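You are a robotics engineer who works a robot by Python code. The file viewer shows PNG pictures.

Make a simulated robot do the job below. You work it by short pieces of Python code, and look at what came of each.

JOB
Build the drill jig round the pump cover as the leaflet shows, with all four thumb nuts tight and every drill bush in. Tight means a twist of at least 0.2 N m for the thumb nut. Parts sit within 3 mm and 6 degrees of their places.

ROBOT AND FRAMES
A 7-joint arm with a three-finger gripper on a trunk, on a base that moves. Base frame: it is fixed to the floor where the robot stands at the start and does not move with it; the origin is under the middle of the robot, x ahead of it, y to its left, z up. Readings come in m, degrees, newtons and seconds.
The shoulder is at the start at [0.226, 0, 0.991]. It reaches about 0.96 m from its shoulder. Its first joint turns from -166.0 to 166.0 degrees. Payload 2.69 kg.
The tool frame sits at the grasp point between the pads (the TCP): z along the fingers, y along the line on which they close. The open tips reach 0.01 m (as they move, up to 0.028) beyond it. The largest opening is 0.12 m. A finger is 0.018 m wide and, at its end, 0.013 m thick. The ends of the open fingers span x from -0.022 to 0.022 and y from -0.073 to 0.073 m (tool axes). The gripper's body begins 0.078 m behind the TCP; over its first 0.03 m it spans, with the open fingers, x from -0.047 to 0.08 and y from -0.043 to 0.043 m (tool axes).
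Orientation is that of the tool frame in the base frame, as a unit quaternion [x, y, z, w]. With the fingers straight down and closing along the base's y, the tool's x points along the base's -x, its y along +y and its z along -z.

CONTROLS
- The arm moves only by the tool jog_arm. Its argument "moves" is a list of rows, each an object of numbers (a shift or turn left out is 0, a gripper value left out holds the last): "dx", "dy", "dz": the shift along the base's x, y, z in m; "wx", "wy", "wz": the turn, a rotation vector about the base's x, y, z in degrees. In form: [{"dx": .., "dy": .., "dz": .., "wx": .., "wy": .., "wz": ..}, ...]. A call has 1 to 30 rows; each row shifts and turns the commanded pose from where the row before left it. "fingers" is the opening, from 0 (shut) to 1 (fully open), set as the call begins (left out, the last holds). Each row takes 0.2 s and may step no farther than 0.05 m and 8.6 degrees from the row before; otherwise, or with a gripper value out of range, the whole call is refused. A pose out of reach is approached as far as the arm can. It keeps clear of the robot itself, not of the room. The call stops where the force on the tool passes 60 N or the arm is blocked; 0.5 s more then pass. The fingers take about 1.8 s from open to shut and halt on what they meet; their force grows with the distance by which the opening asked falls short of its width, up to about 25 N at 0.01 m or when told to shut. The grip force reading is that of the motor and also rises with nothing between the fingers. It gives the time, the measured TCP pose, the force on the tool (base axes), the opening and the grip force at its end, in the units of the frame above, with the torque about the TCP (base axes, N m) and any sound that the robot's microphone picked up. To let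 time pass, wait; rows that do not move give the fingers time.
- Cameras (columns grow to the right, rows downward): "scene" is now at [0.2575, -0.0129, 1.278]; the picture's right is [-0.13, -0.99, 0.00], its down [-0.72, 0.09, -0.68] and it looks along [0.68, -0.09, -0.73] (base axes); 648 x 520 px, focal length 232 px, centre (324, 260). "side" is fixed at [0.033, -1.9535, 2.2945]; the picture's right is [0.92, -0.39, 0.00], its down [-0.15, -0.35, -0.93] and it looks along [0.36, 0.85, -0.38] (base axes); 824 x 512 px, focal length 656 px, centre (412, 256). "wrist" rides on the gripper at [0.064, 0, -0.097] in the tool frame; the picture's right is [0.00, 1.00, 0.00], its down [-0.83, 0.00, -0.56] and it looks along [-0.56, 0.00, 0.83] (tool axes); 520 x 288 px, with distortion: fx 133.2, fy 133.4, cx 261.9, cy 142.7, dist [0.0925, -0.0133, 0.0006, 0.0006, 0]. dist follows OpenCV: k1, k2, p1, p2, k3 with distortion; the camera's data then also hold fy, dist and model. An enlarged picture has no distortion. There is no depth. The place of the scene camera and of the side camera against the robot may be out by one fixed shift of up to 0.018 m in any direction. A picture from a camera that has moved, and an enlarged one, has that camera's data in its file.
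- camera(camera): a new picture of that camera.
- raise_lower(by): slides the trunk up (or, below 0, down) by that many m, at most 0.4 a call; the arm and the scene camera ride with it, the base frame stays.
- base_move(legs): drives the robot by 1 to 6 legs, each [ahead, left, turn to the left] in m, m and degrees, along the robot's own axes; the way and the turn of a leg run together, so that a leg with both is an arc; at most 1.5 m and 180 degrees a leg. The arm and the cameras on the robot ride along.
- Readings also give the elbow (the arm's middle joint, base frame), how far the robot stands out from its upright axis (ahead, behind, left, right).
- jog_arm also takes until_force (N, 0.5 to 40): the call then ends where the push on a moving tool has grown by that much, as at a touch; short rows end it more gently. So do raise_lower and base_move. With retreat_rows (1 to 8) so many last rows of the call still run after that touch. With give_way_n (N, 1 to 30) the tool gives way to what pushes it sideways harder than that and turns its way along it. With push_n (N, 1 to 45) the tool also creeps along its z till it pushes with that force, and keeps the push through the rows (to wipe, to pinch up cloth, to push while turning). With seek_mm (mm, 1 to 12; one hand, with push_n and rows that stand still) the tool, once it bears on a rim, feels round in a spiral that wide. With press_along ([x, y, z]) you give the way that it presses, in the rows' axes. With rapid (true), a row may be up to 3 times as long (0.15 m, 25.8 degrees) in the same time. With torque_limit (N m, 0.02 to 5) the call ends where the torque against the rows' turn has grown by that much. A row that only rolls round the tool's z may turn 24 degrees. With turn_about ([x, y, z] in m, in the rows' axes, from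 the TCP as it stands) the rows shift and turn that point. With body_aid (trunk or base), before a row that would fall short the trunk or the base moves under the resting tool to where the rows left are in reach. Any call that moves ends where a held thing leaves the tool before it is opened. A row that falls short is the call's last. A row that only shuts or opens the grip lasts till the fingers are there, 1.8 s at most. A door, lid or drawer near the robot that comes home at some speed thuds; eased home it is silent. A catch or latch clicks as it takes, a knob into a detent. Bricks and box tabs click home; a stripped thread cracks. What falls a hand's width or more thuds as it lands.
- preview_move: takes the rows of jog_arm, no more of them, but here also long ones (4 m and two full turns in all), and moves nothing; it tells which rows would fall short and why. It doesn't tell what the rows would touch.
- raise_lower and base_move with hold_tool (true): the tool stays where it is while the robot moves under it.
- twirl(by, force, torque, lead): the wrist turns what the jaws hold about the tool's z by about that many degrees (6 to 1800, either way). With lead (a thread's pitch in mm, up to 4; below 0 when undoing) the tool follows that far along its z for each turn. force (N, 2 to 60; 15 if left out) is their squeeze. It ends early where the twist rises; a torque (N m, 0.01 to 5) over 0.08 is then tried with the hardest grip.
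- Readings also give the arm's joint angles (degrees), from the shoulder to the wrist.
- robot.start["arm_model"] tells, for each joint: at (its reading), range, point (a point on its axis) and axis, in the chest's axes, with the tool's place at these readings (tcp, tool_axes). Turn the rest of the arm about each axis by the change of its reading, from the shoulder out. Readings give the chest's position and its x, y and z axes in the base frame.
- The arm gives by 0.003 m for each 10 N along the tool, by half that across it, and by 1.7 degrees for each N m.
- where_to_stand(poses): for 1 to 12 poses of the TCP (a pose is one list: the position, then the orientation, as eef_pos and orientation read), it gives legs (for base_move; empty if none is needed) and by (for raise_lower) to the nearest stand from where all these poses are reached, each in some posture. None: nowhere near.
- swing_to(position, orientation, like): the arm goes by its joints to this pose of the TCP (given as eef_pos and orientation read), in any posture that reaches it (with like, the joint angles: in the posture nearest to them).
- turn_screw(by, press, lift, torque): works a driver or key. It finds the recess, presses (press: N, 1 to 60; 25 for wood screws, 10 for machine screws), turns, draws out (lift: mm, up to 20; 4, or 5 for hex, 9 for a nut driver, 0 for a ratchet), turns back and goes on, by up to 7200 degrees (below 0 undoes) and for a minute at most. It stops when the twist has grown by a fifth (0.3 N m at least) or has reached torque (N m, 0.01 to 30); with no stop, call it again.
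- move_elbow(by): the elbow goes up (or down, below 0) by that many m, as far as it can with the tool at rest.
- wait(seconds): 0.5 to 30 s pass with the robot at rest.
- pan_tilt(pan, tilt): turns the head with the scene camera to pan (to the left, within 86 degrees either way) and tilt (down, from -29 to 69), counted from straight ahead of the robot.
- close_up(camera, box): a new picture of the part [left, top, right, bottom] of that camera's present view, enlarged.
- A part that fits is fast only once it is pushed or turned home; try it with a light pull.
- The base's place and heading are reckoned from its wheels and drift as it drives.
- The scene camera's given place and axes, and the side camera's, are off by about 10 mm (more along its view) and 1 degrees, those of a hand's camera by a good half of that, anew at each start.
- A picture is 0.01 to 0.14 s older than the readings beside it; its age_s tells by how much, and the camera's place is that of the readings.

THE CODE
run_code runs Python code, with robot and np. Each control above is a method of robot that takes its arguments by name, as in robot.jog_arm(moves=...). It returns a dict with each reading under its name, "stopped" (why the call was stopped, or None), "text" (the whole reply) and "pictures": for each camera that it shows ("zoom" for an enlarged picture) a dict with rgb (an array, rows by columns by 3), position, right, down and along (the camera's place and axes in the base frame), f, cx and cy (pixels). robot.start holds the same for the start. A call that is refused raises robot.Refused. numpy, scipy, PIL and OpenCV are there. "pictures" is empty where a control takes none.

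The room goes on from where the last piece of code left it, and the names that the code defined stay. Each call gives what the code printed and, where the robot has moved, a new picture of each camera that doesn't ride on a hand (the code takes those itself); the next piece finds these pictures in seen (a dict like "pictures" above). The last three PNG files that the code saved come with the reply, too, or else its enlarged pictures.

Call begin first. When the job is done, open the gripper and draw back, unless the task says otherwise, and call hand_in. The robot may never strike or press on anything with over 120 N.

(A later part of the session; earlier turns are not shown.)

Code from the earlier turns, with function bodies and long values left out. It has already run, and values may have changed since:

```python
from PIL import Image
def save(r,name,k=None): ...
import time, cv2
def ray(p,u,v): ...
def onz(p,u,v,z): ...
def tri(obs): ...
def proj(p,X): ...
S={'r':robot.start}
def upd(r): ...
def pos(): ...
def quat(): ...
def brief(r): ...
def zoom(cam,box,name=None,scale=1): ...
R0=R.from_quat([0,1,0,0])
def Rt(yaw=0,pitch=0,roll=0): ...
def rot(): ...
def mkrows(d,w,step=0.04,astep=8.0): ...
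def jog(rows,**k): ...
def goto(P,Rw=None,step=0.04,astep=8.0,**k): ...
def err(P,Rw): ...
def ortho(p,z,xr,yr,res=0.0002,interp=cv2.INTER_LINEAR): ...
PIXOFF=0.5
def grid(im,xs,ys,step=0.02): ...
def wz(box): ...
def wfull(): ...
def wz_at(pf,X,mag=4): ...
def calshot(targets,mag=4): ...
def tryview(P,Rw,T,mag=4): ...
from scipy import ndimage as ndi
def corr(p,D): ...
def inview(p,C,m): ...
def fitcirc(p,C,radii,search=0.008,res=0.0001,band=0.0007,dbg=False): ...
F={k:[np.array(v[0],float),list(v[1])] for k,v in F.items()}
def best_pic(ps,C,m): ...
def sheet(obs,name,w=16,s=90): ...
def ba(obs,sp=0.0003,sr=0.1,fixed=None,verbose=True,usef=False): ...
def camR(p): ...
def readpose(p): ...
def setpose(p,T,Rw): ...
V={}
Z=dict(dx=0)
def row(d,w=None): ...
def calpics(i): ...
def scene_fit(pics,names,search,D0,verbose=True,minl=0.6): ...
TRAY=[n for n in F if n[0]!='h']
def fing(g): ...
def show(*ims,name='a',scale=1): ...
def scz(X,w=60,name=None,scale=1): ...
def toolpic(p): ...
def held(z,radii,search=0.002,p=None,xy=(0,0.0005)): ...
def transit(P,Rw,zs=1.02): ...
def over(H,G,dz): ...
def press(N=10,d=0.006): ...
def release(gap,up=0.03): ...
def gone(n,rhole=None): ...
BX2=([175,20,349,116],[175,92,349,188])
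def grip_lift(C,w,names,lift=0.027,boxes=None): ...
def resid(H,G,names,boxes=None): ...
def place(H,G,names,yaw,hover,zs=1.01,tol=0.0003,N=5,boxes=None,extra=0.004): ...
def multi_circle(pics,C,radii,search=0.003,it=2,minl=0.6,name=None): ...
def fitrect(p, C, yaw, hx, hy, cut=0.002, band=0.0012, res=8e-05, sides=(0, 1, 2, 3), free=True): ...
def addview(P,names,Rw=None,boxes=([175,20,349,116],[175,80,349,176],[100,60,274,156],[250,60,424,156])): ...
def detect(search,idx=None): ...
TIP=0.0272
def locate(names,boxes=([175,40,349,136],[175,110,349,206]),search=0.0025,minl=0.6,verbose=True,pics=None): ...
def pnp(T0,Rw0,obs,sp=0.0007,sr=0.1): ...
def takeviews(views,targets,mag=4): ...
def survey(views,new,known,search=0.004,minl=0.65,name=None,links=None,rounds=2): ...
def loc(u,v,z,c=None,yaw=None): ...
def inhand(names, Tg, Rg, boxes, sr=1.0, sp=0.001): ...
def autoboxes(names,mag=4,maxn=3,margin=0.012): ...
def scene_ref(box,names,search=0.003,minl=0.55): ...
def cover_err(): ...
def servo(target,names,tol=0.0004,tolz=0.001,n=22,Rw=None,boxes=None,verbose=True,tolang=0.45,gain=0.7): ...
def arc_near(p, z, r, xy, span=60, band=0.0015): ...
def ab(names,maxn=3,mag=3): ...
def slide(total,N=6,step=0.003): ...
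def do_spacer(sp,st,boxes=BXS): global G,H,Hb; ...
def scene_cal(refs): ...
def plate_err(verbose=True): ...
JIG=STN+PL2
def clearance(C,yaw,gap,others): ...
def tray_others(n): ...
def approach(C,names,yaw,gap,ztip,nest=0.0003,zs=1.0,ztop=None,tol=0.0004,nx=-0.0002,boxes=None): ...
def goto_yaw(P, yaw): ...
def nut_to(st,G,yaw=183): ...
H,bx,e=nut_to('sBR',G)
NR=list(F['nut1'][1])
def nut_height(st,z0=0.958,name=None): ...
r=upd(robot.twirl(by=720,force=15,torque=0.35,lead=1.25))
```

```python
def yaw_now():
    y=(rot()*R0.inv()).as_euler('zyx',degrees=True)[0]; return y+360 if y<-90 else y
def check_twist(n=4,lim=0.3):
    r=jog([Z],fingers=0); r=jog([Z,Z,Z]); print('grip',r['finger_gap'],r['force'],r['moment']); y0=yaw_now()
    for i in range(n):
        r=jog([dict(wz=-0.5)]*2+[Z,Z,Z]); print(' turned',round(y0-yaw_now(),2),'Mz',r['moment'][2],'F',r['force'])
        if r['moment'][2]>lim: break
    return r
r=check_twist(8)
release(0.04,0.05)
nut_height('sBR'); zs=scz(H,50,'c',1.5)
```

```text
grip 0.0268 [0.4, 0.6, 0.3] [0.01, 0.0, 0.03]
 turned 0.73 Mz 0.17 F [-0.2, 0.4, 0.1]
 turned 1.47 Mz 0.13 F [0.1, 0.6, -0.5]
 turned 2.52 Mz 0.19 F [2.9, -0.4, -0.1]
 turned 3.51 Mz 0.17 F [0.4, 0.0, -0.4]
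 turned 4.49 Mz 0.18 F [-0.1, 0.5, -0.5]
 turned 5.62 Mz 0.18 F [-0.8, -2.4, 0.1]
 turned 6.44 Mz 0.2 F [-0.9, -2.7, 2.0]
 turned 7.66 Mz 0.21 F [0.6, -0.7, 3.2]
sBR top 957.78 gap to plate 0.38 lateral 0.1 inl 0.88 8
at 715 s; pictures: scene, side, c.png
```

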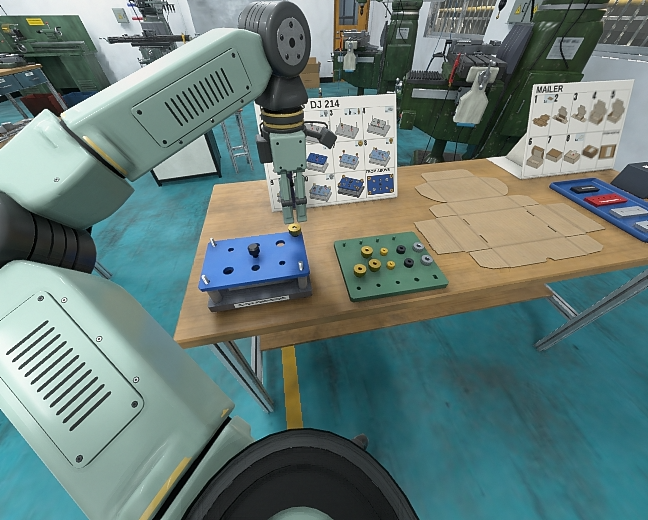

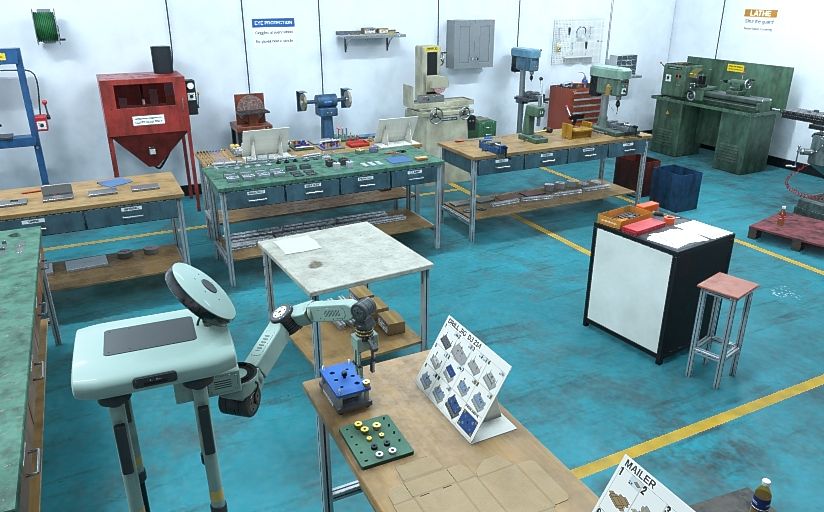

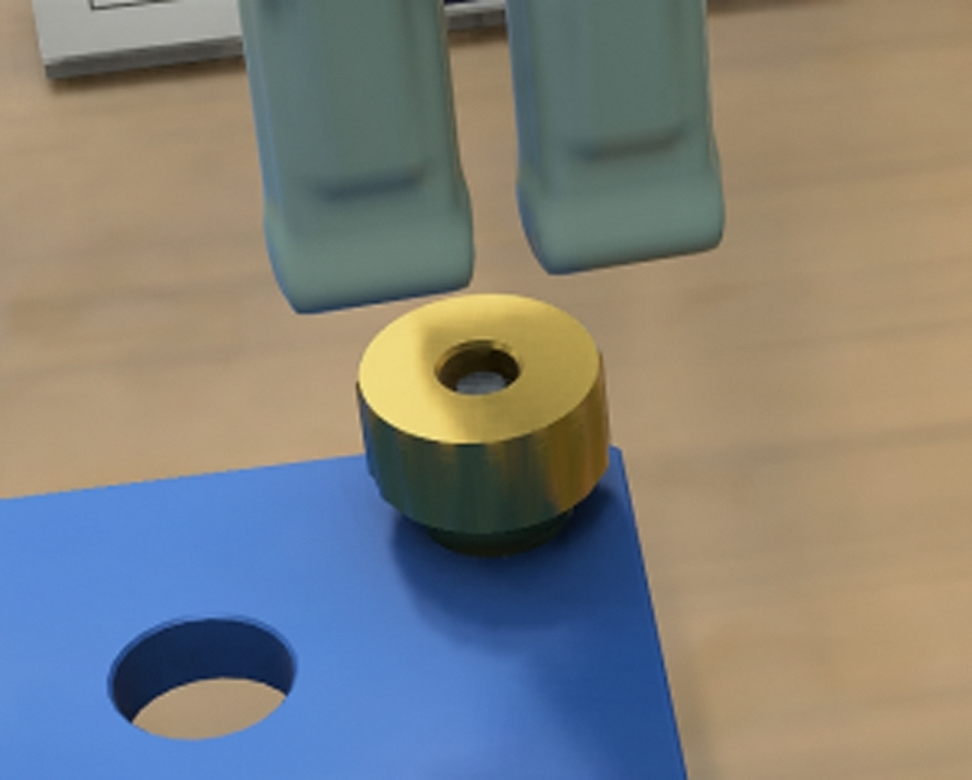

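```python
F['nBR']=[np.array([H[0],H[1],0.9575]),list(NR)]; JIG.remove('sBR'); JIG.append('nBR')
def regrip(n,yaw,ztip=0.9415):
    X=F[n][0]; Rw=Rt(yaw); xy=X-Rw.apply([-0.0003,0.0002,0])
    goto_yaw([xy[0],xy[1],max(pos()[2],1.0)],yaw); goto([xy[0],xy[1],0.995],Rw)
    near=sorted(JIG,key=lambda k:np.linalg.norm(F[k][0][:2]-X[:2])); bx=autoboxes(near,3,3)
    servo([xy[0],xy[1],0.992],JIG,Rw=Rw,tol=0.001,tolz=0.002,boxes=bx)
    r=jog(mkrows([0,0,ztip+TIP+0.001-V['T'][2]],[0,0,0],0.004),until_force=3)
    if r['stopped']: brief(r); return None
    bx=autoboxes(near,3,3)
    return servo([xy[0],xy[1],ztip+TIP],JIG,Rw=Rw,tol=0.00035,boxes=bx,tolang=0.35)
e=regrip('nBR',150)
r=jog([Z],fingers=0); r=jog([Z,Z,Z]); print('grip',r['finger_gap'],r['force'],r['moment']); y0=yaw_now()
ims=[wz([225,108,305,152])['rgb']]
for i in range(14):
    r=jog([dict(wz=-1)]*3+[Z,Z,Z]); print(' turned',round(y0-yaw_now(),2),'Mz',r['moment'],'F',r['force'],r['finger_gap'])
    if i%2==1 or r['moment'][2]>0.33: ims.append(wz([225,108,305,152])['rgb'])
    if r['moment'][2]>0.33: break
ims=[i[:,100:420] for i in ims]
while len(ims)%4: ims.append(ims[0]*0)
Image.fromarray(np.vstack([np.hstack(ims[i:i+4]) for i in range(0,len(ims),4)])).save('a.png')
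```

```text
servo 3 [-2.1  1.1 -0.9]/7 [-0.2 -0.1 -2.3]/7 [ 0.6 -0.1 -0.9]/7 w [-0.13 -0.02 -0.1 ] ['sBL', 'rsL', 'rsR', 'rlL', 'rlR', 'rmF', 'nBR']
servo 3 [ 1.6 -2.1 -1.1]/6 [ 0.2 -0.1 -1.3]/6 [ 0.2 -0.1 -0.1]/6 w [-0.17  0.06 -0.12] ['sBL', 'rsL', 'rsR', 'rlR', 'rmF', 'nBR']
grip 0.0272 [-0.6, -1.0, 0.0] [0.02, 0.03, 0.0]
 turned 2.72 Mz [0.04, 0.02, 0.17] F [-0.2, 3.7, 0.3] 0.0272
 turned 5.73 Mz [0.01, 0.02, 0.18] F [0.3, -0.6, -0.2] 0.0272
 turned 8.74 Mz [0.0, 0.02, 0.15] F [1.4, 0.1, 0.0] 0.0272
 turned 11.57 Mz [-0.03, -0.03, 0.17] F [0.7, -1.0, -0.1] 0.0272
 turned 14.5 Mz [-0.03, -0.01, 0.14] F [1.3, -1.1, 2.7] 0.0272
 turned 17.63 Mz [-0.02, 0.04, 0.16] F [0.4, -0.3, 2.8] 0.0272
 turned 20.92 Mz [-0.02, -0.01, 0.1] F [3.6, -0.3, 1.1] 0.0273
 turned 23.84 Mz [-0.04, 0.0, 0.19] F [0.5, 0.1, -0.5] 0.0269
 turned 26.71 Mz [-0.02, -0.01, 0.24] F [-0.5, -3.5, -0.2] 0.0269
 turned 30.09 Mz [-0.06, 0.01, 0.14] F [-3.2, -0.9, 0.8] 0.0269
 turned 32.51 Mz [0.03, 0.03, 0.19] F [-0.5, -2.0, -0.4] 0.0269
 turned 36.01 Mz [-0.02, -0.03, 0.23] F [-0.3, -2.2, 0.0] 0.0269
 turned 38.49 Mz [-0.01, 0.01, 0.24] F [-0.5, -1.2, 0.6] 0.0269
 turned 42.02 Mz [0.0, -0.06, 0.15] F [-1.3, -0.1, -2.2] 0.0269
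at 742 s; pictures: scene, side, a.png
```

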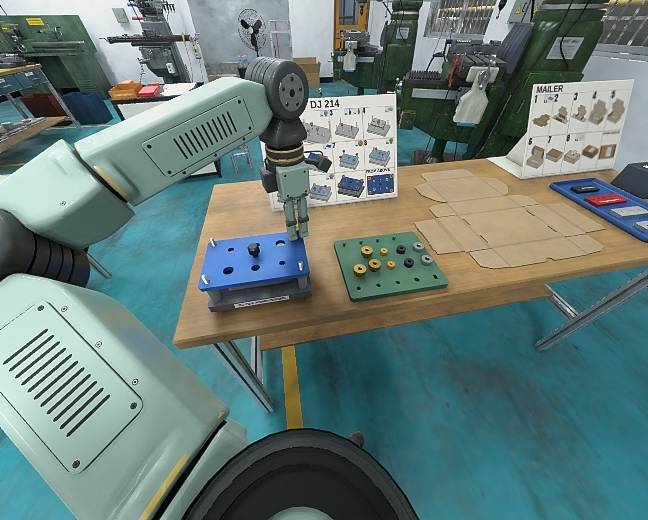

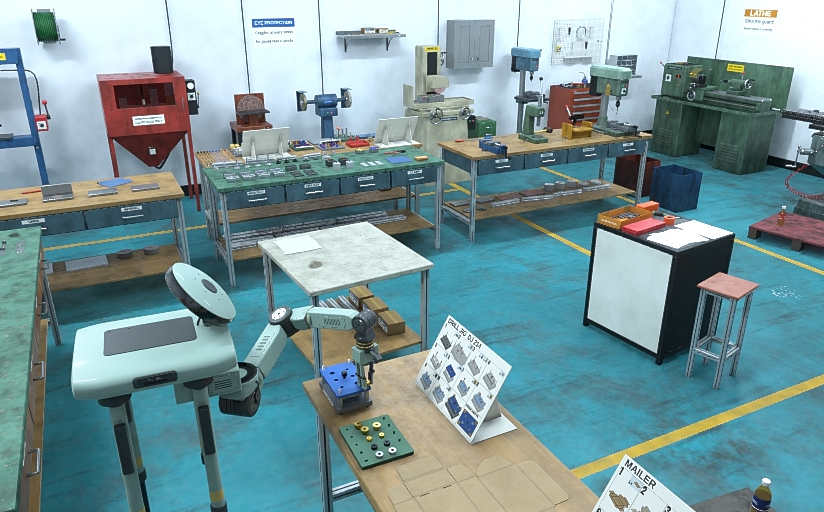

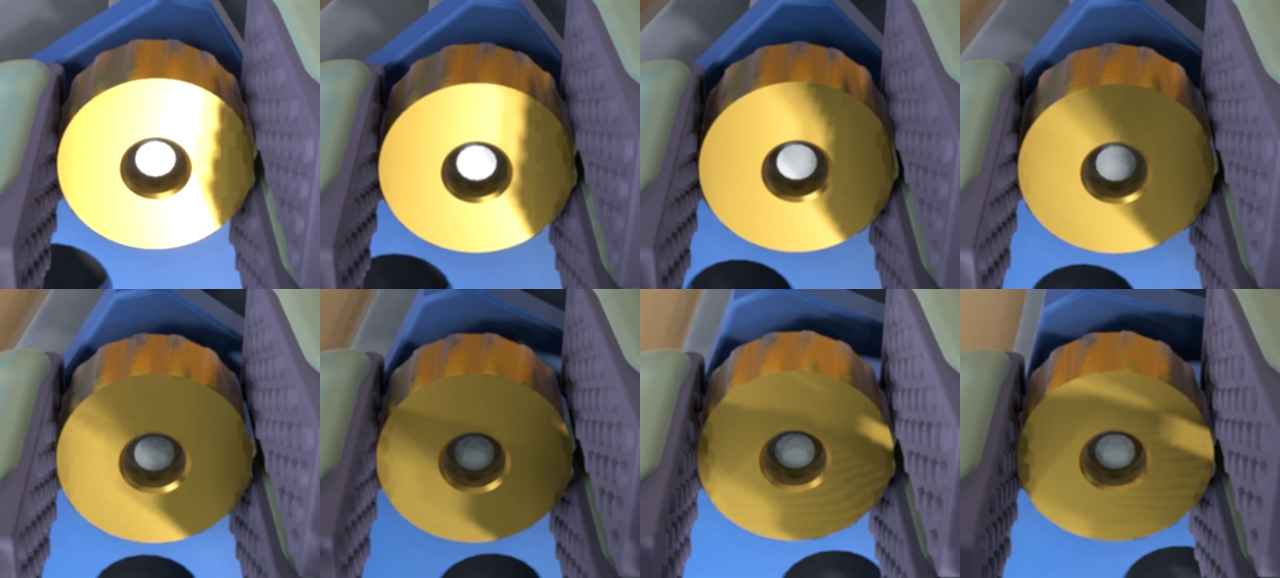

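```python
pz=wz([225,108,305,152])
def unwrap(p,ztop=0.0112):
    pt=toolpic(p); o=fitcirc(pt,[0,0,ztop],NR,0.002,res=0.0001); c=o['X']
    th=np.radians(np.arange(-60,60,0.15)); zz=np.arange(0.008,0.0185,0.00012)
    X=np.stack([c[0]+0.014*np.cos(th)[None]+0*zz[:,None],c[1]+0.014*np.sin(th)[None]+0*zz[:,None],ztop+zz[:,None]+0*th[None]],-1)
    uv=(proj(pt,X)-PIXOFF).astype(np.float32); return cv2.remap(p['rgb'],uv[...,0],uv[...,1],cv2.INTER_CUBIC)
L=[]
for im in ims:
    q=dict(pz); full=np.zeros_like(pz['rgb']); full[:,100:420]=im; q['rgb']=full; L.append(unwrap(q))
show(*L,name='a',scale=1.4)
```

```text
at 742 s; pictures: a.png
```

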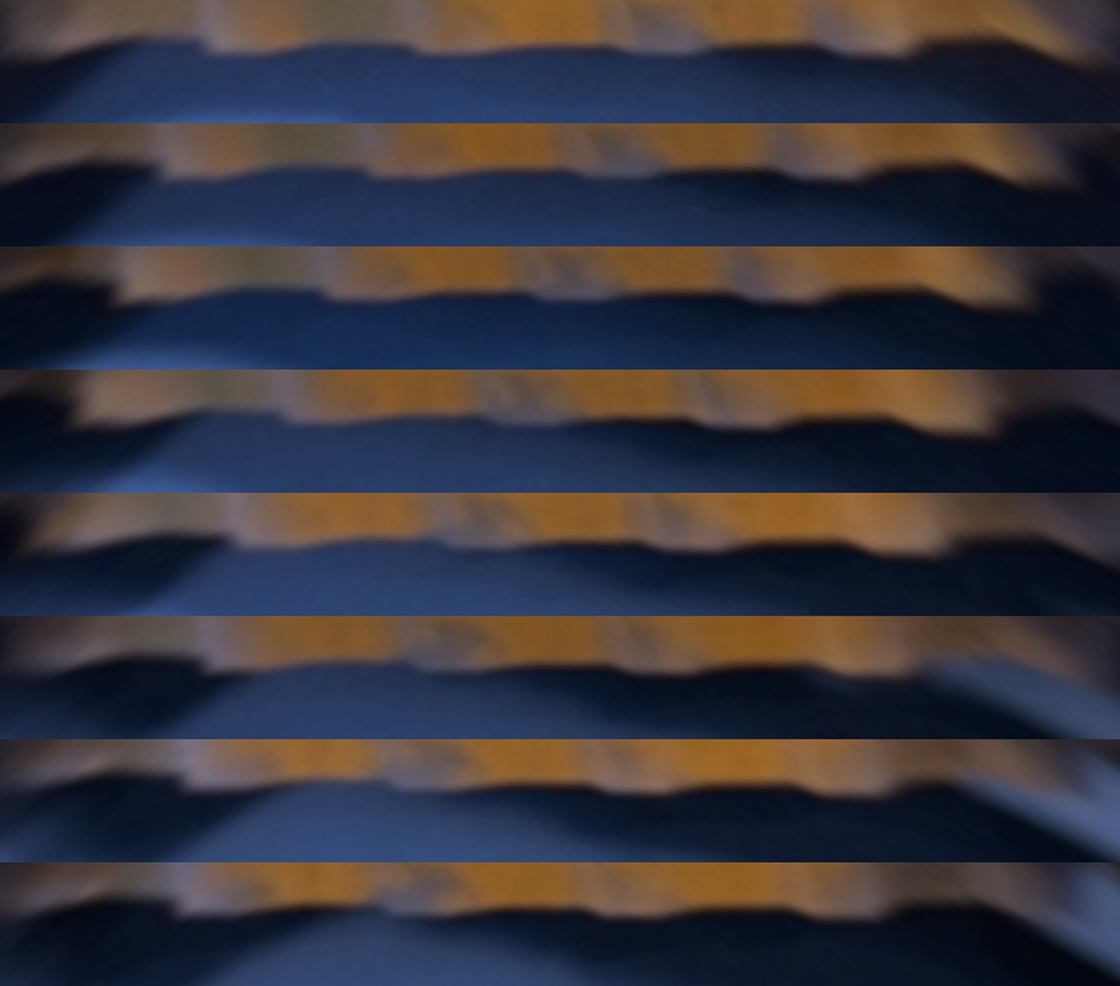

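```python
L=[unwrap(wz([225,108,305,152]))]; y0=yaw_now()
for i in range(9):
    r=jog([dict(wz=-2)]*3); m1=r['moment'][2]; print(' turned',round(y0-yaw_now(),2),'Mz',r['moment'],'F',r['force'],r['finger_gap'])
    L.append(unwrap(wz([225,108,305,152])))
show(*L,name='a',scale=1.2)
for lim in (0.2,0.25,0.3):
    jog([Z],fingers=fing(0.033)); jog([Z],fingers=0); r=jog([Z,Z,Z]); print('grip',r['finger_gap'],r['moment']); y0=yaw_now()
    r=jog([dict(wz=-1.5)]*8,torque_limit=lim); print(lim,' turned',round(y0-yaw_now(),2),'Mz',r['moment'],r['stopped'])
```

```text
turned 5.48 Mz [0.02, 0.0, 0.38] F [1.2, -3.9, -2.3] 0.0269
 turned 11.26 Mz [0.0, -0.02, 0.42] F [-1.1, -1.6, -0.3] 0.0269
 turned 17.67 Mz [-0.1, 0.08, 0.16] F [-1.4, -3.7, -0.3] 0.0275
 turned 23.75 Mz [-0.04, 0.03, 0.23] F [-0.6, -2.5, 0.1] 0.027
 turned 29.68 Mz [-0.06, 0.02, 0.24] F [-1.1, -1.8, -0.4] 0.0273
 turned 35.64 Mz [-0.03, 0.05, 0.17] F [-0.3, -0.9, -0.1] 0.0273
 turned 41.74 Mz [-0.08, 0.02, 0.24] F [-2.1, -0.4, 0.3] 0.0268
 turned 47.5 Mz [0.0, 0.04, 0.34] F [0.2, -0.4, 0.2] 0.0273
 turned 53.56 Mz [0.0, 0.01, 0.25] F [-0.9, -0.6, -1.6] 0.0266
grip 0.0266 [0.02, -0.05, 0.02]
stopped: stopped in row 3: the torque grew by the amount asked; the commanded pose is now the measured one
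0.2  turned 1.28 Mz [0.01, -0.02, -0.14] stopped in row 3: the torque grew by the amount asked; the commanded pose is now the measured one
grip 0.0267 [0.01, 0.0, -0.04]
stopped: stopped in row 6: the torque grew by the amount asked; the commanded pose is now the measured one
0.25  turned 6.31 Mz [0.0, 0.01, -0.16] stopped in row 6: the torque grew by the amount asked; the commanded pose is now the measured one
grip 0.0272 [0.0, 0.0, 0.08]
0.3  turned 11.54 Mz [0.05, 0.05, 0.28] None
at 763 s; pictures: scene, side, a.png
```

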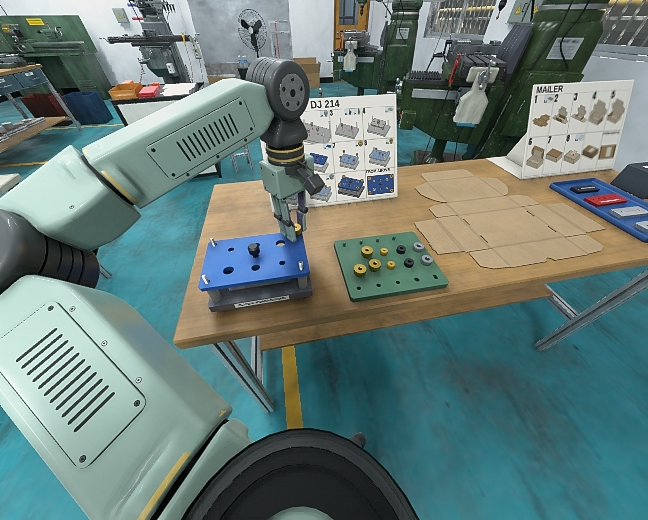

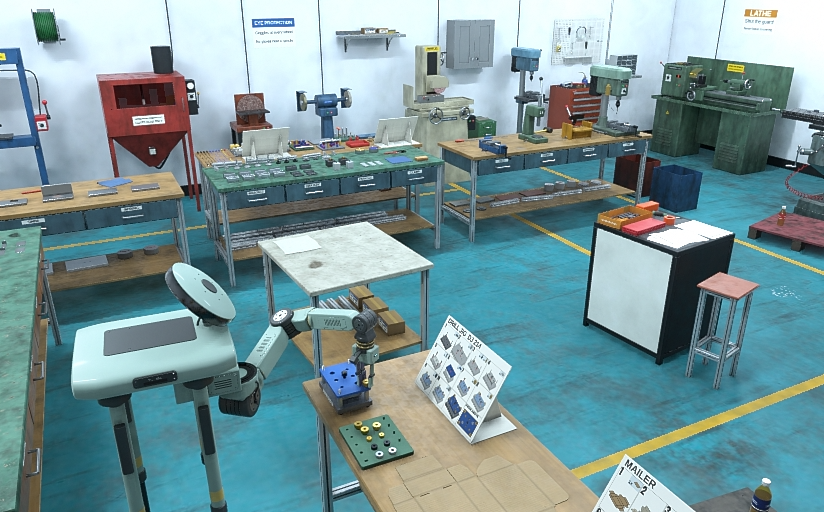

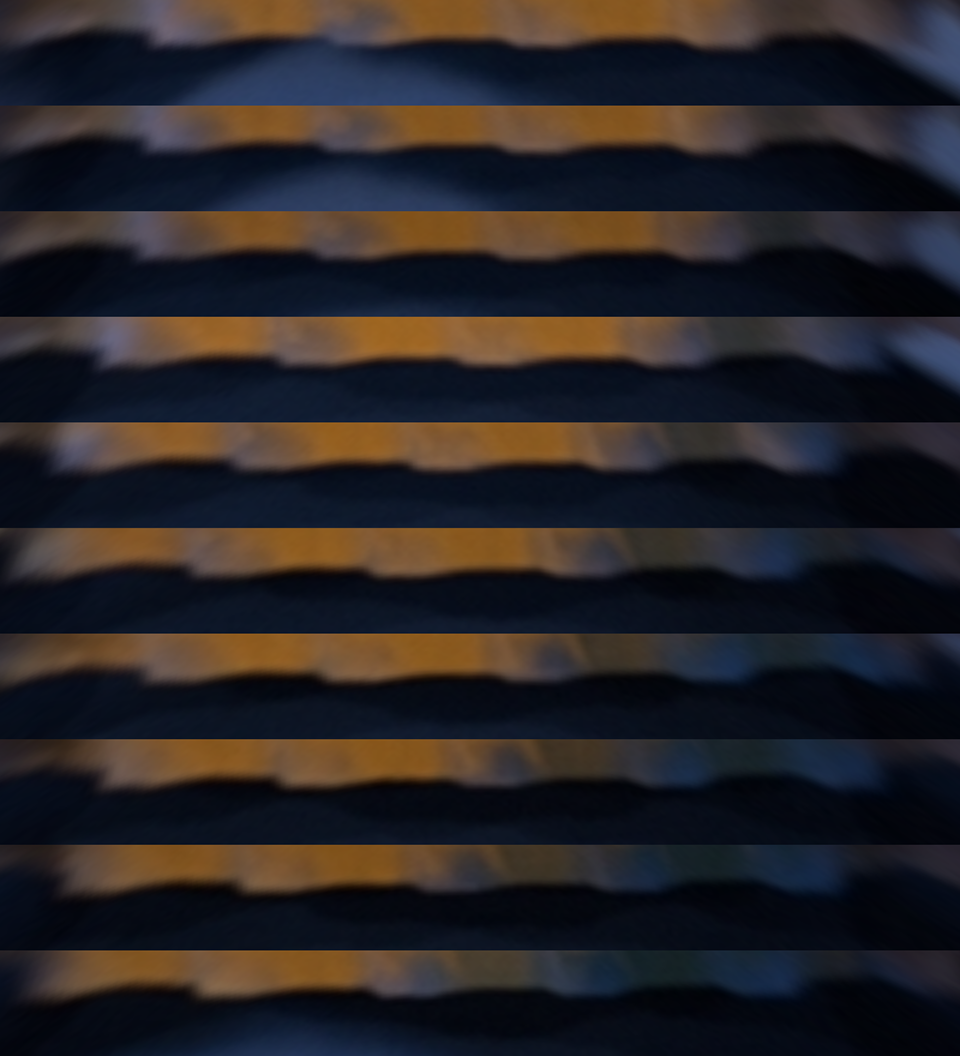

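```python
release(0.04,0.06)
nut_height('sBR')
def best_yaw(C,gap,others,lo=-40,hi=190):
    ys=np.arange(lo,hi+1,2.0); cl=np.array([clearance(C,y,gap,others) for y in ys]); k=np.argmax(np.minimum(cl,0.009)-1e-6*np.abs(ys-90)); return ys[k],cl[k]
for n in ('nut1','nut3','nut4'): print(n,best_yaw(F[n][0],0.036,tray_others(n)))
def pick_nut(n):
    C=F[n][0].copy(); yaw,cl=best_yaw(C,0.036,tray_others(n)); print(n,yaw,cl); assert cl>0.0025
    p_=pos(); goto([p_[0],p_[1],1.03],None); goto_yaw([C[0],C[1],1.03],yaw)
    e=approach(C,TRAY,yaw,0.036,0.8715,nest=0.0002,nx=-0.0003,zs=1.03)
    assert e is not None and np.hypot(*e[:2])<0.0008
    g=grip_lift(C,0.028,TRAY,lift=0.03,boxes=BX2); gone(n)
    p=wz([200,95,324,164]); o=held(g[2],NR,p=p); show(p,name='a',scale=1.5)
    return np.array([o['X'][0],o['X'][1]-0.0001,g[2]+0.021])
def seat_nut(st,G,yaw=183):
    H,bx,e=nut_to(st,G,yaw); assert np.hypot(*e[:2])<0.0007
    NJ=[n for n in JIG if n!=st]
    r=slide(0.024,N=4,step=0.0015); e=resid(H,G,NJ,bx); print(r['joint angles'])
    return H,e
G=pick_nut('nut1')
H,e=seat_nut('sFL',G); zs=scz(H,50,'c',1.5)
```

```text
sBR top 957.64 gap to plate 0.24 lateral 0.03 inl 0.94 9
nut1 (np.float64(90.0), np.float64(0.014858501811061403))
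nut3 (np.float64(128.0), np.float64(0.0015234769574262886))
nut4 (np.float64(-36.0), np.float64(0.009753674586334056))
nut1 90.0 0.014858501811061403
servo 3 [ -1.9  -1.1 -21.9]/4 [-0.5 -1.1 -0.7]/4 [-0.5 -0.1 -0.4]/4 w [0.02 0.07 0.2 ] ['nut1', 'nut3', 'nut4', 'ebt2']
servo 2 [ 1.  -0.3 -1.2]/3 [-0.  -0.1  0. ]/3 w [-0.03 -0.02  0.16] ['nut1', 'nut3', 'ebt2']
t 775.6 pos [0.597, -0.1417, 0.8988] q [-0.707, 0.708, 0.0, 0.001] F [0.6, -0.1, 0.5] M [0.02, -0.03, -0.02] gap 0.0266 grip 23.0 stopped None
part top in tool [-0.1306  0.0526 11.3718]
t 778.2 pos [0.5953, -0.1408, 0.9314] q [-0.707, 0.708, 0.0, 0.001] F [1.6, -0.1, -0.7] M [0.02, 0.0, 0.01] gap 0.0266 grip 23.2 stopped None
held [-0.1664  0.0562 11.3718] [27.1468  9.694 ] 0.83 0.5
servo 2 [ 1.2  0.7 -5.7]/5 [-0.1 -0.6 -0.1]/5 w [ 0.12  0.22 -0.07] ['sFR', 'rsL', 'rsR', 'rlL', 'rmF']
servo 3 [-0.1 -0.6 -7.1]/5 [ 0.1  0.8 -1.5]/4 [0.1 0.1 0. ]/5 w [ 0.12  0.08 -0.07] ['sFR', 'rsL', 'rsR', 'rlL', 'rmF']
[0.0484 0.0539 0.3778 0.0568 0.0994]
stopped: stopped in row 13: the force on the tool changed by as much as was asked; the commanded pose now lies on the row's line, as far along as the tool got
t 787.9 pos [0.5598, 0.1638, 0.9744] q [1.0, 0.026, -0.001, 0.002] F [2.8, -3.3, -0.5] M [0.02, -0.06, 0.03] gap 0.0266 grip 23.2 stopped stopped in row 13: the force on the tool changed by as much as was asked; the commanded pose now lies on the row's line, as far along as the tool got
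part-hole mm [ -0.9   -0.67 -13.7 ] ['sFR', 'rsR', 'rlL', 'rmF']
[-90.1, 107.2, 65.3, 118.3, 62.3, 102.1, -37.9]
at 788 s; pictures: scene, side, a.png, c.png
```

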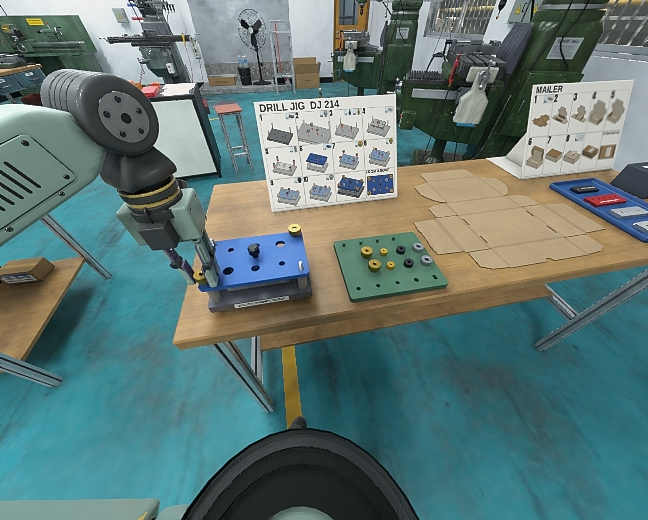

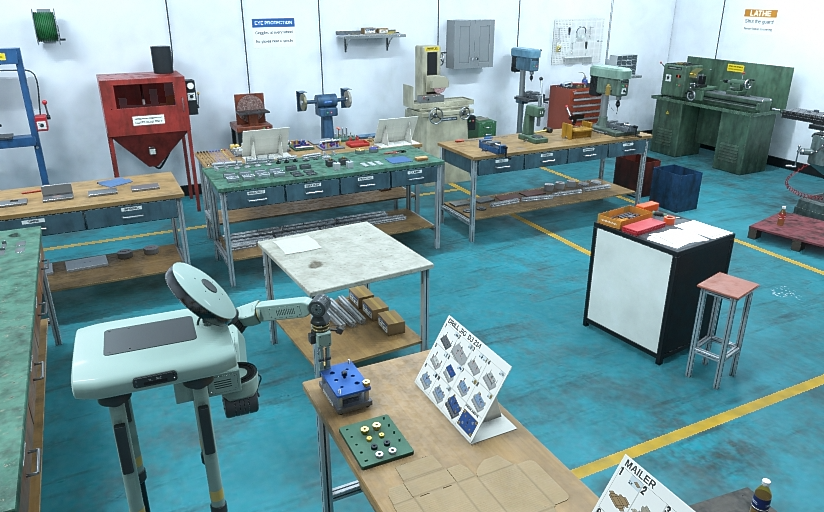

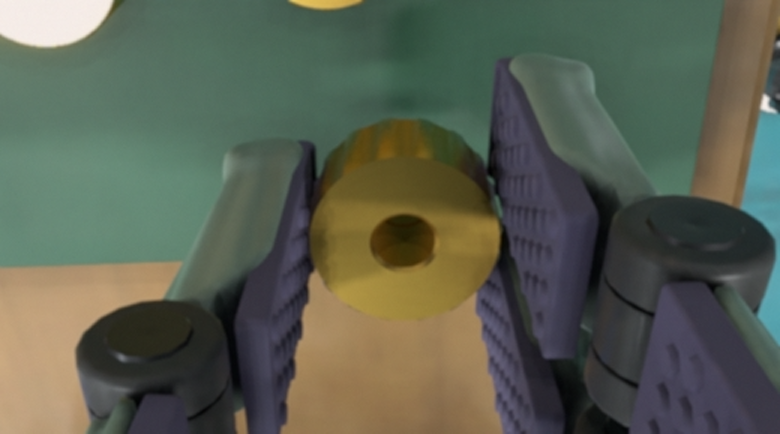

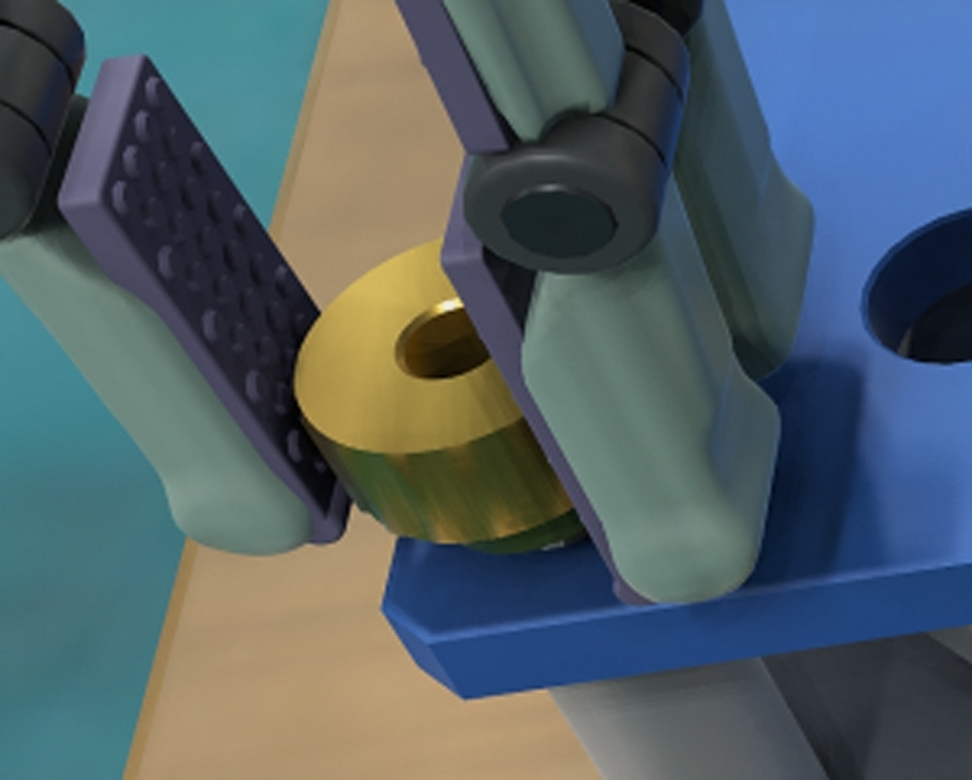

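```python
def relieve(n=3):
    for i in range(n):
        r=jog([Z,Z,Z,Z]); f=np.array(r.get('mean force',r['force']))
        if np.hypot(*f[:2])<1.5: break
        jog([row([f[0]*0.00018,f[1]*0.00018,0])])
    print('F',f)
def screw(maxcalls=4):
    tot=0
    for k in range(maxcalls):
        r=upd(robot.twirl(by=900,force=15,torque=0.35,lead=1.25)); tot+=r['fingers rolled']
        print('rolled',r['fingers rolled'],'strokes',r['strokes'],'stopped',r['stopped'],'z',r['eef_pos'],r['joint angles'],r['force'],[ (k,r[k]) for k in r if 'sound' in k])
        if r['stopped']: break
        if r['joint angles'][5]>111:
            r=upd(robot.move_elbow(by=0.05)); print(r['joint angles'])
    print('total',tot); return r
relieve(); r=screw()
zs=scz(H,50,'c',1.5)
```

```text
F [-0.21 -3.12 -0.25]
rolled 900.0 strokes 6 stopped None z [0.5606, 0.1629, 0.9696] [-82.9, 94.7, 57.9, 118.5, 69.1, 115.3, 136.1] [0.1, 0.3, 0.0] []
[-87.8, 103.2, 63.0, 118.5, 64.8, 106.4, 140.2]
rolled 310.0 strokes 10 stopped None z [0.5615, 0.1641, 0.966] [-83.0, 94.0, 58.4, 119.0, 69.7, 115.2, 147.0] [-0.5, -0.4, -0.2] []
[-87.6, 102.5, 63.3, 118.9, 65.3, 106.5, 150.9]
rolled 180.0 strokes 8 stopped it turns too hard, or the strokes slip, at about 0.20 N m z [0.562, 0.1626, 0.9645] [-84.1, 96.9, 60.3, 118.9, 68.5, 112.7, 139.7] [0.9, -0.8, 0.3] []
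total 1390.0
at 989 s; pictures: scene, side, c.png
```

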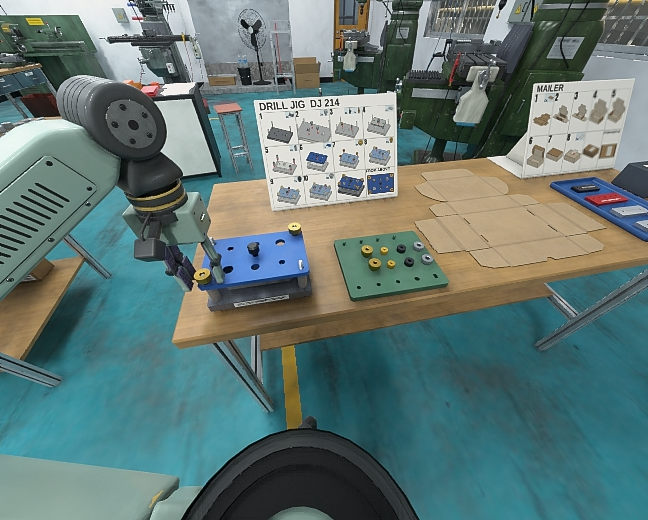

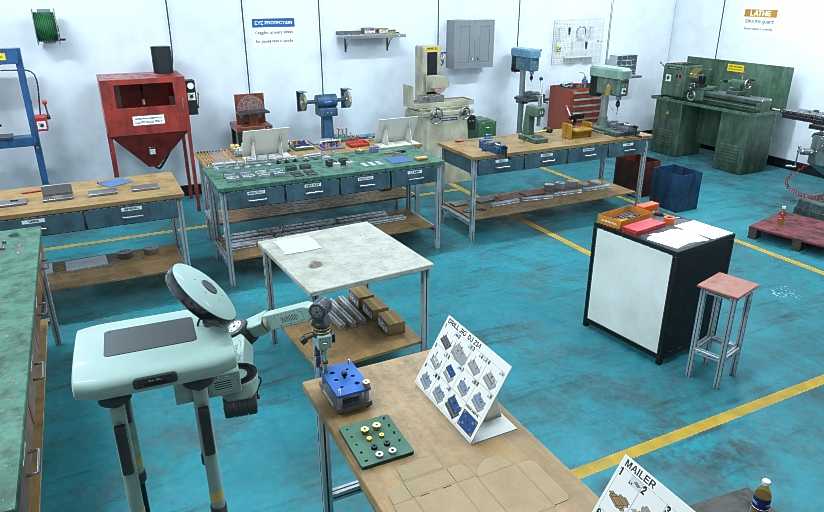

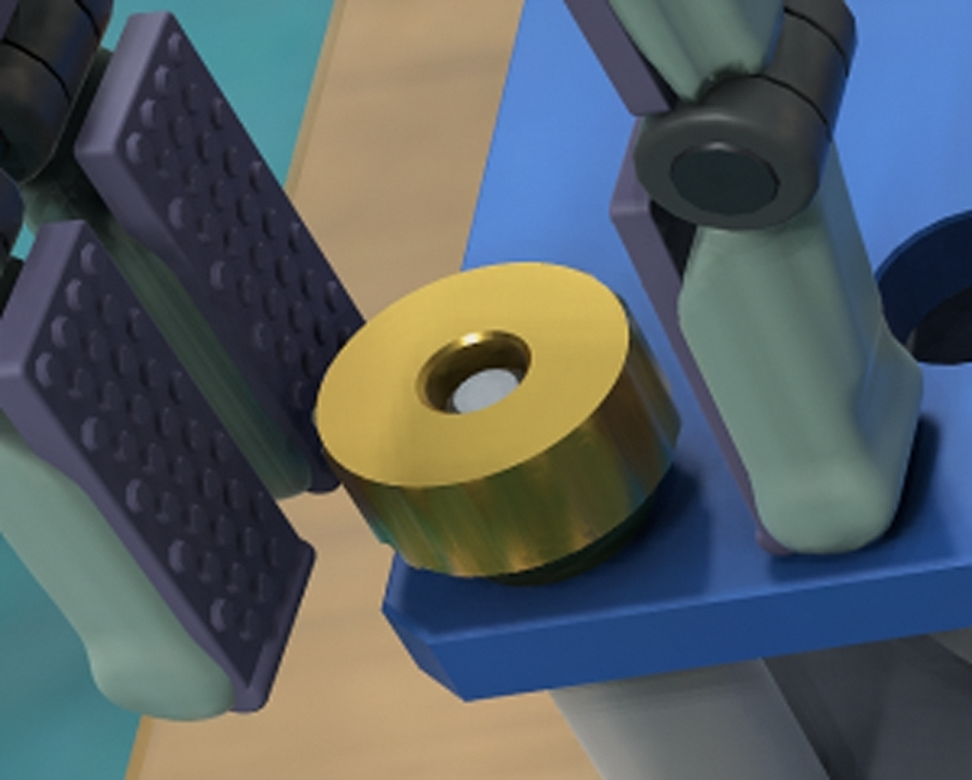

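```python
r=jog([row([0,0,0.005])]*7)
r=upd(robot.move_elbow(by=0.05)); print(r['joint angles'])
z=nut_height('sFL')
F['nFL']=[np.array([H[0],H[1],z-0.0002]),list(NR)]; JIG.remove('sFL'); JIG.append('nFL')
def knurl_shift(a,b):
    # degrees by which the knurl slipped between two unwrapped strips (period about 22.5 deg)
    def prof(s):
        s=s.astype(np.float32); k=(s[...,0]-s[...,2]>0).astype(np.float32); v=k[:, 100:700].sum(0); return v-ndi.gaussian_filter1d(v,70)
    x=np.arange(600)*0.15; w=np.hanning(600)
    ph=[np.angle((prof(s)*w*np.exp(-2j*np.pi*x/22.5)).sum()) for s in (a,b)]
    return ((ph[1]-ph[0]+np.pi)%(2*np.pi)-np.pi)/(2*np.pi)*22.5
print([round(knurl_shift(L[i],L[i+1]),1) for i in range(len(L)-1)])
def final_tighten(n=16,step=8):
    r=jog([Z],fingers=0); r=jog([Z,Z,Z]); print('grip',r['finger_gap'],r['force'],r['moment']); y0=yl=yaw_now()
    L=[unwrap(wz([225,108,305,152]))]; out=[]; still=0
    for i in range(n):
        if S['r']['joint angles'][6]>160: break
        r=jog([dict(wz=-step/3)]*3); L.append(unwrap(wz([225,108,305,152]))); y=yaw_now(); sl=knurl_shift(L[-2],L[-1])
        out.append((round(y0-y),r['moment'][2],round(yl-y-sl,1),r['finger_gap'])); yl=y
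    print('(turned, Mz, nut followed, gap)',[tuple(float(a) for a in o) for o in out]); brief(r); show(*L,name='a',scale=0.9)
    return out
e=regrip('nFL',185)
out=final_tighten()
```

```text
[-90.1, 111.8, 64.0, 115.6, 58.9, 102.8, 146.5]
sFL top 956.8 gap to plate -0.6 lateral 0.03 inl 0.92 8
[np.float64(1.8), np.float64(5.8), np.float64(6.7), np.float64(7.5), np.float64(10.5), np.float64(7.3), np.float64(5.7), np.float64(4.7), np.float64(6.2)]
servo 3 [-0.2  1.2 -3. ]/5 [ 1.2 -0.1  0. ]/4 [ 0.1 -0.3 -0.2]/4 w [ 0.19 -0.03  0.04] ['rsL', 'rlL', 'rmF', 'nFL']
servo 8 [ 0.2 -0.6  0.1]/4 [-0.4  0.5  0.4]/4 [0.2 0.2 0.4]/3 w [0.07 0.07 0.14] ['rsR', 'rmF', 'nFL']
grip 0.0269 [1.3, 0.3, -0.5] [0.02, -0.02, 0.03]
(turned, Mz, nut followed, gap) [(8.0, 0.19, -0.5, 0.0269), (16.0, 0.25, 6.8, 0.0269), (24.0, 0.26, 7.4, 0.0269), (32.0, 0.23, 9.0, 0.0269), (39.0, 0.28, 8.8, 0.0269), (48.0, 0.33, 7.5, 0.0269), (55.0, 0.34, 7.3, 0.0269), (63.0, 0.39, 1.8, 0.0269), (72.0, 0.35, 12.2, 0.0271), (80.0, 0.2, 13.9, 0.0266), (88.0, 0.21, -0.8, 0.0266), (95.0, 0.18, 3.9, 0.0266), (103.0, 0.41, 5.0, 0.0266), (111.0, 0.45, 11.2, 0.0266), (120.0, 0.34, 5.0, 0.0276), (128.0, 0.21, 0.7, 0.0267)]
t 1020.0 pos [0.5615, 0.1628, 0.9667] q [-0.477, 0.879, 0.001, -0.001] F [-0.1, -3.9, -0.4] M [-0.05, -0.02, 0.21] gap 0.0267 grip 24.8 stopped None
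at 1020 s; pictures: scene, side, a.png
```

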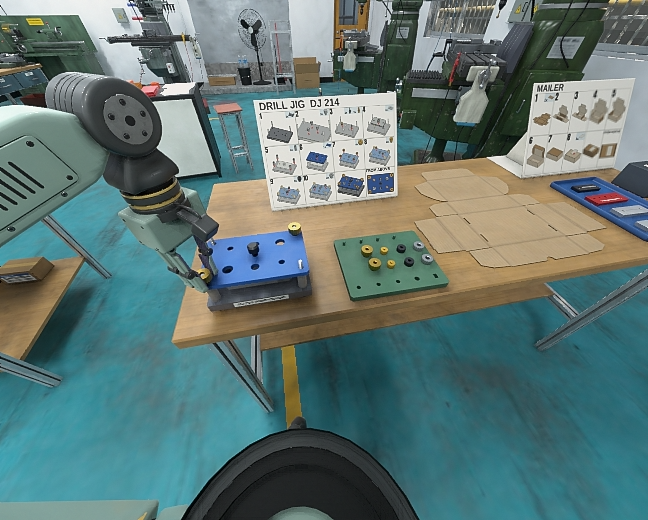

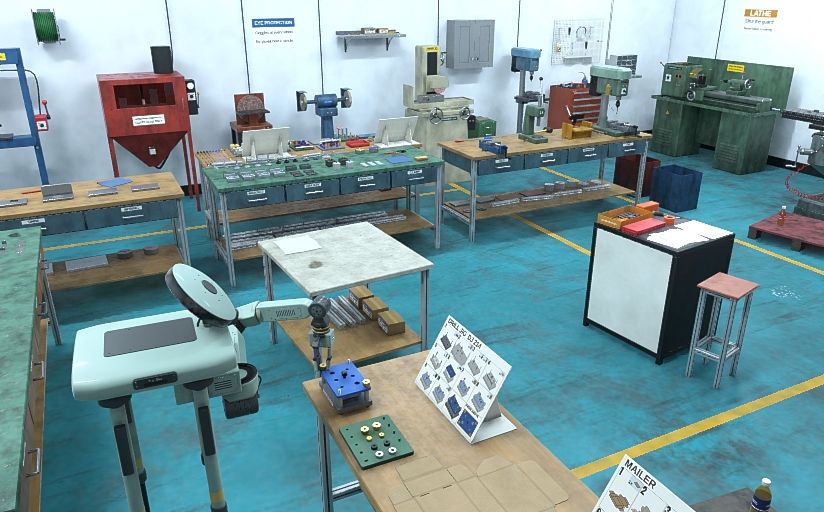

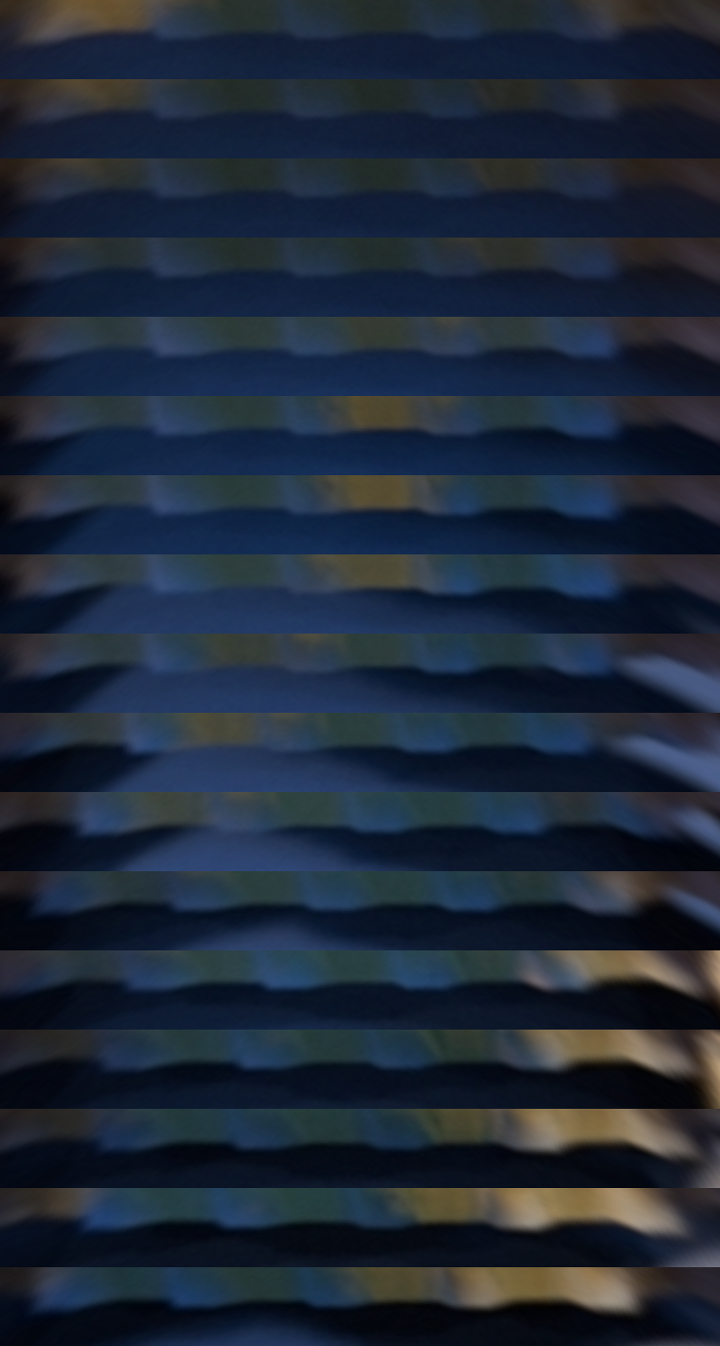

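```python
release(0.04,0.06)
nut_height('sFL')
G=pick_nut('nut4')
H,e=seat_nut('sBL',G); zs=scz(H,50,'c',1.5)
```

```text
sFL top 956.82 gap to plate -0.58 lateral 0.04 inl 0.94 9
nut4 -36.0 0.009753674586334056
servo 2 [  0.3   1.  -23.3]/6 [ 0.  -0.2 -1. ]/5 w [-0.33 -0.16 -0.03] ['nut3', 'nut4', 'sb1', 'lb2', 'ebt2']
servo 13 [0.2 0.5 0.1]/4 [-0.  -0.5  0.5]/4 [ 0.2  0.4 -0.6]/3 w [-0.14 -0.11 -0.17] ['nut3', 'nut4', 'sb1']
t 1039.5 pos [0.6529, -0.1729, 0.8988] q [0.31, 0.951, 0.001, -0.001] F [0.2, -0.2, 0.4] M [-0.04, -0.02, 0.02] gap 0.027 grip 22.8 stopped None
part top in tool [-0.283   0.6651 12.1216]
t 1042.1 pos [0.6522, -0.1741, 0.9283] q [0.31, 0.951, 0.001, -0.001] F [0.2, -0.1, -0.4] M [0.01, -0.03, 0.03] gap 0.027 grip 23.0 stopped None
held [-0.0917  0.264  12.1216] [27.7549  8.6584] 0.73 0.38
stopped: stopped in row 4: the held thing left the tool; the commanded pose is now the measured one
servo 2 [ 0.  -0.4 -6.9]/8 [-0.1 -0.3 -1.3]/6 w [0.03 0.07 0.21] ['sFR', 'rsR', 'rlR', 'rmF', 'rmB', 'nFL']
servo 2 [-0.1 -0.3 -8.3]/7 [-0.2  0.   0.3]/7 w [ 0.27 -0.04  0.21] ['sFR', 'rsR', 'rlR', 'rmF', 'rmB', 'nBR', 'nFL']
[2.6125 0.2707 0.2722 0.2508 0.147  0.1181 1.2546]
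stopped: stopped in row 9: the force on the tool changed by as much as was asked; the commanded pose now lies on the row's line, as far along as the tool got
t 1054.7 pos [0.6652, 0.1697, 0.9795] q [1.0, 0.025, 0.001, 0.001] F [-1.1, -0.2, 1.0] M [-0.01, 0.02, -0.01] gap 0.0 grip 20.0 stopped stopped in row 9: the force on the tool changed by as much as was asked; the commanded pose now lies on the row's line, as far along as the tool got
part-hole mm [ 0.39 -0.68 -7.94] ['sFR', 'rsR', 'rlR', 'rmB', 'nFL']
[-76.2, 114.5, 76.8, 99.2, 63.3, 97.9, -30.4]
at 1055 s; pictures: scene, side, a.png, c.png
```

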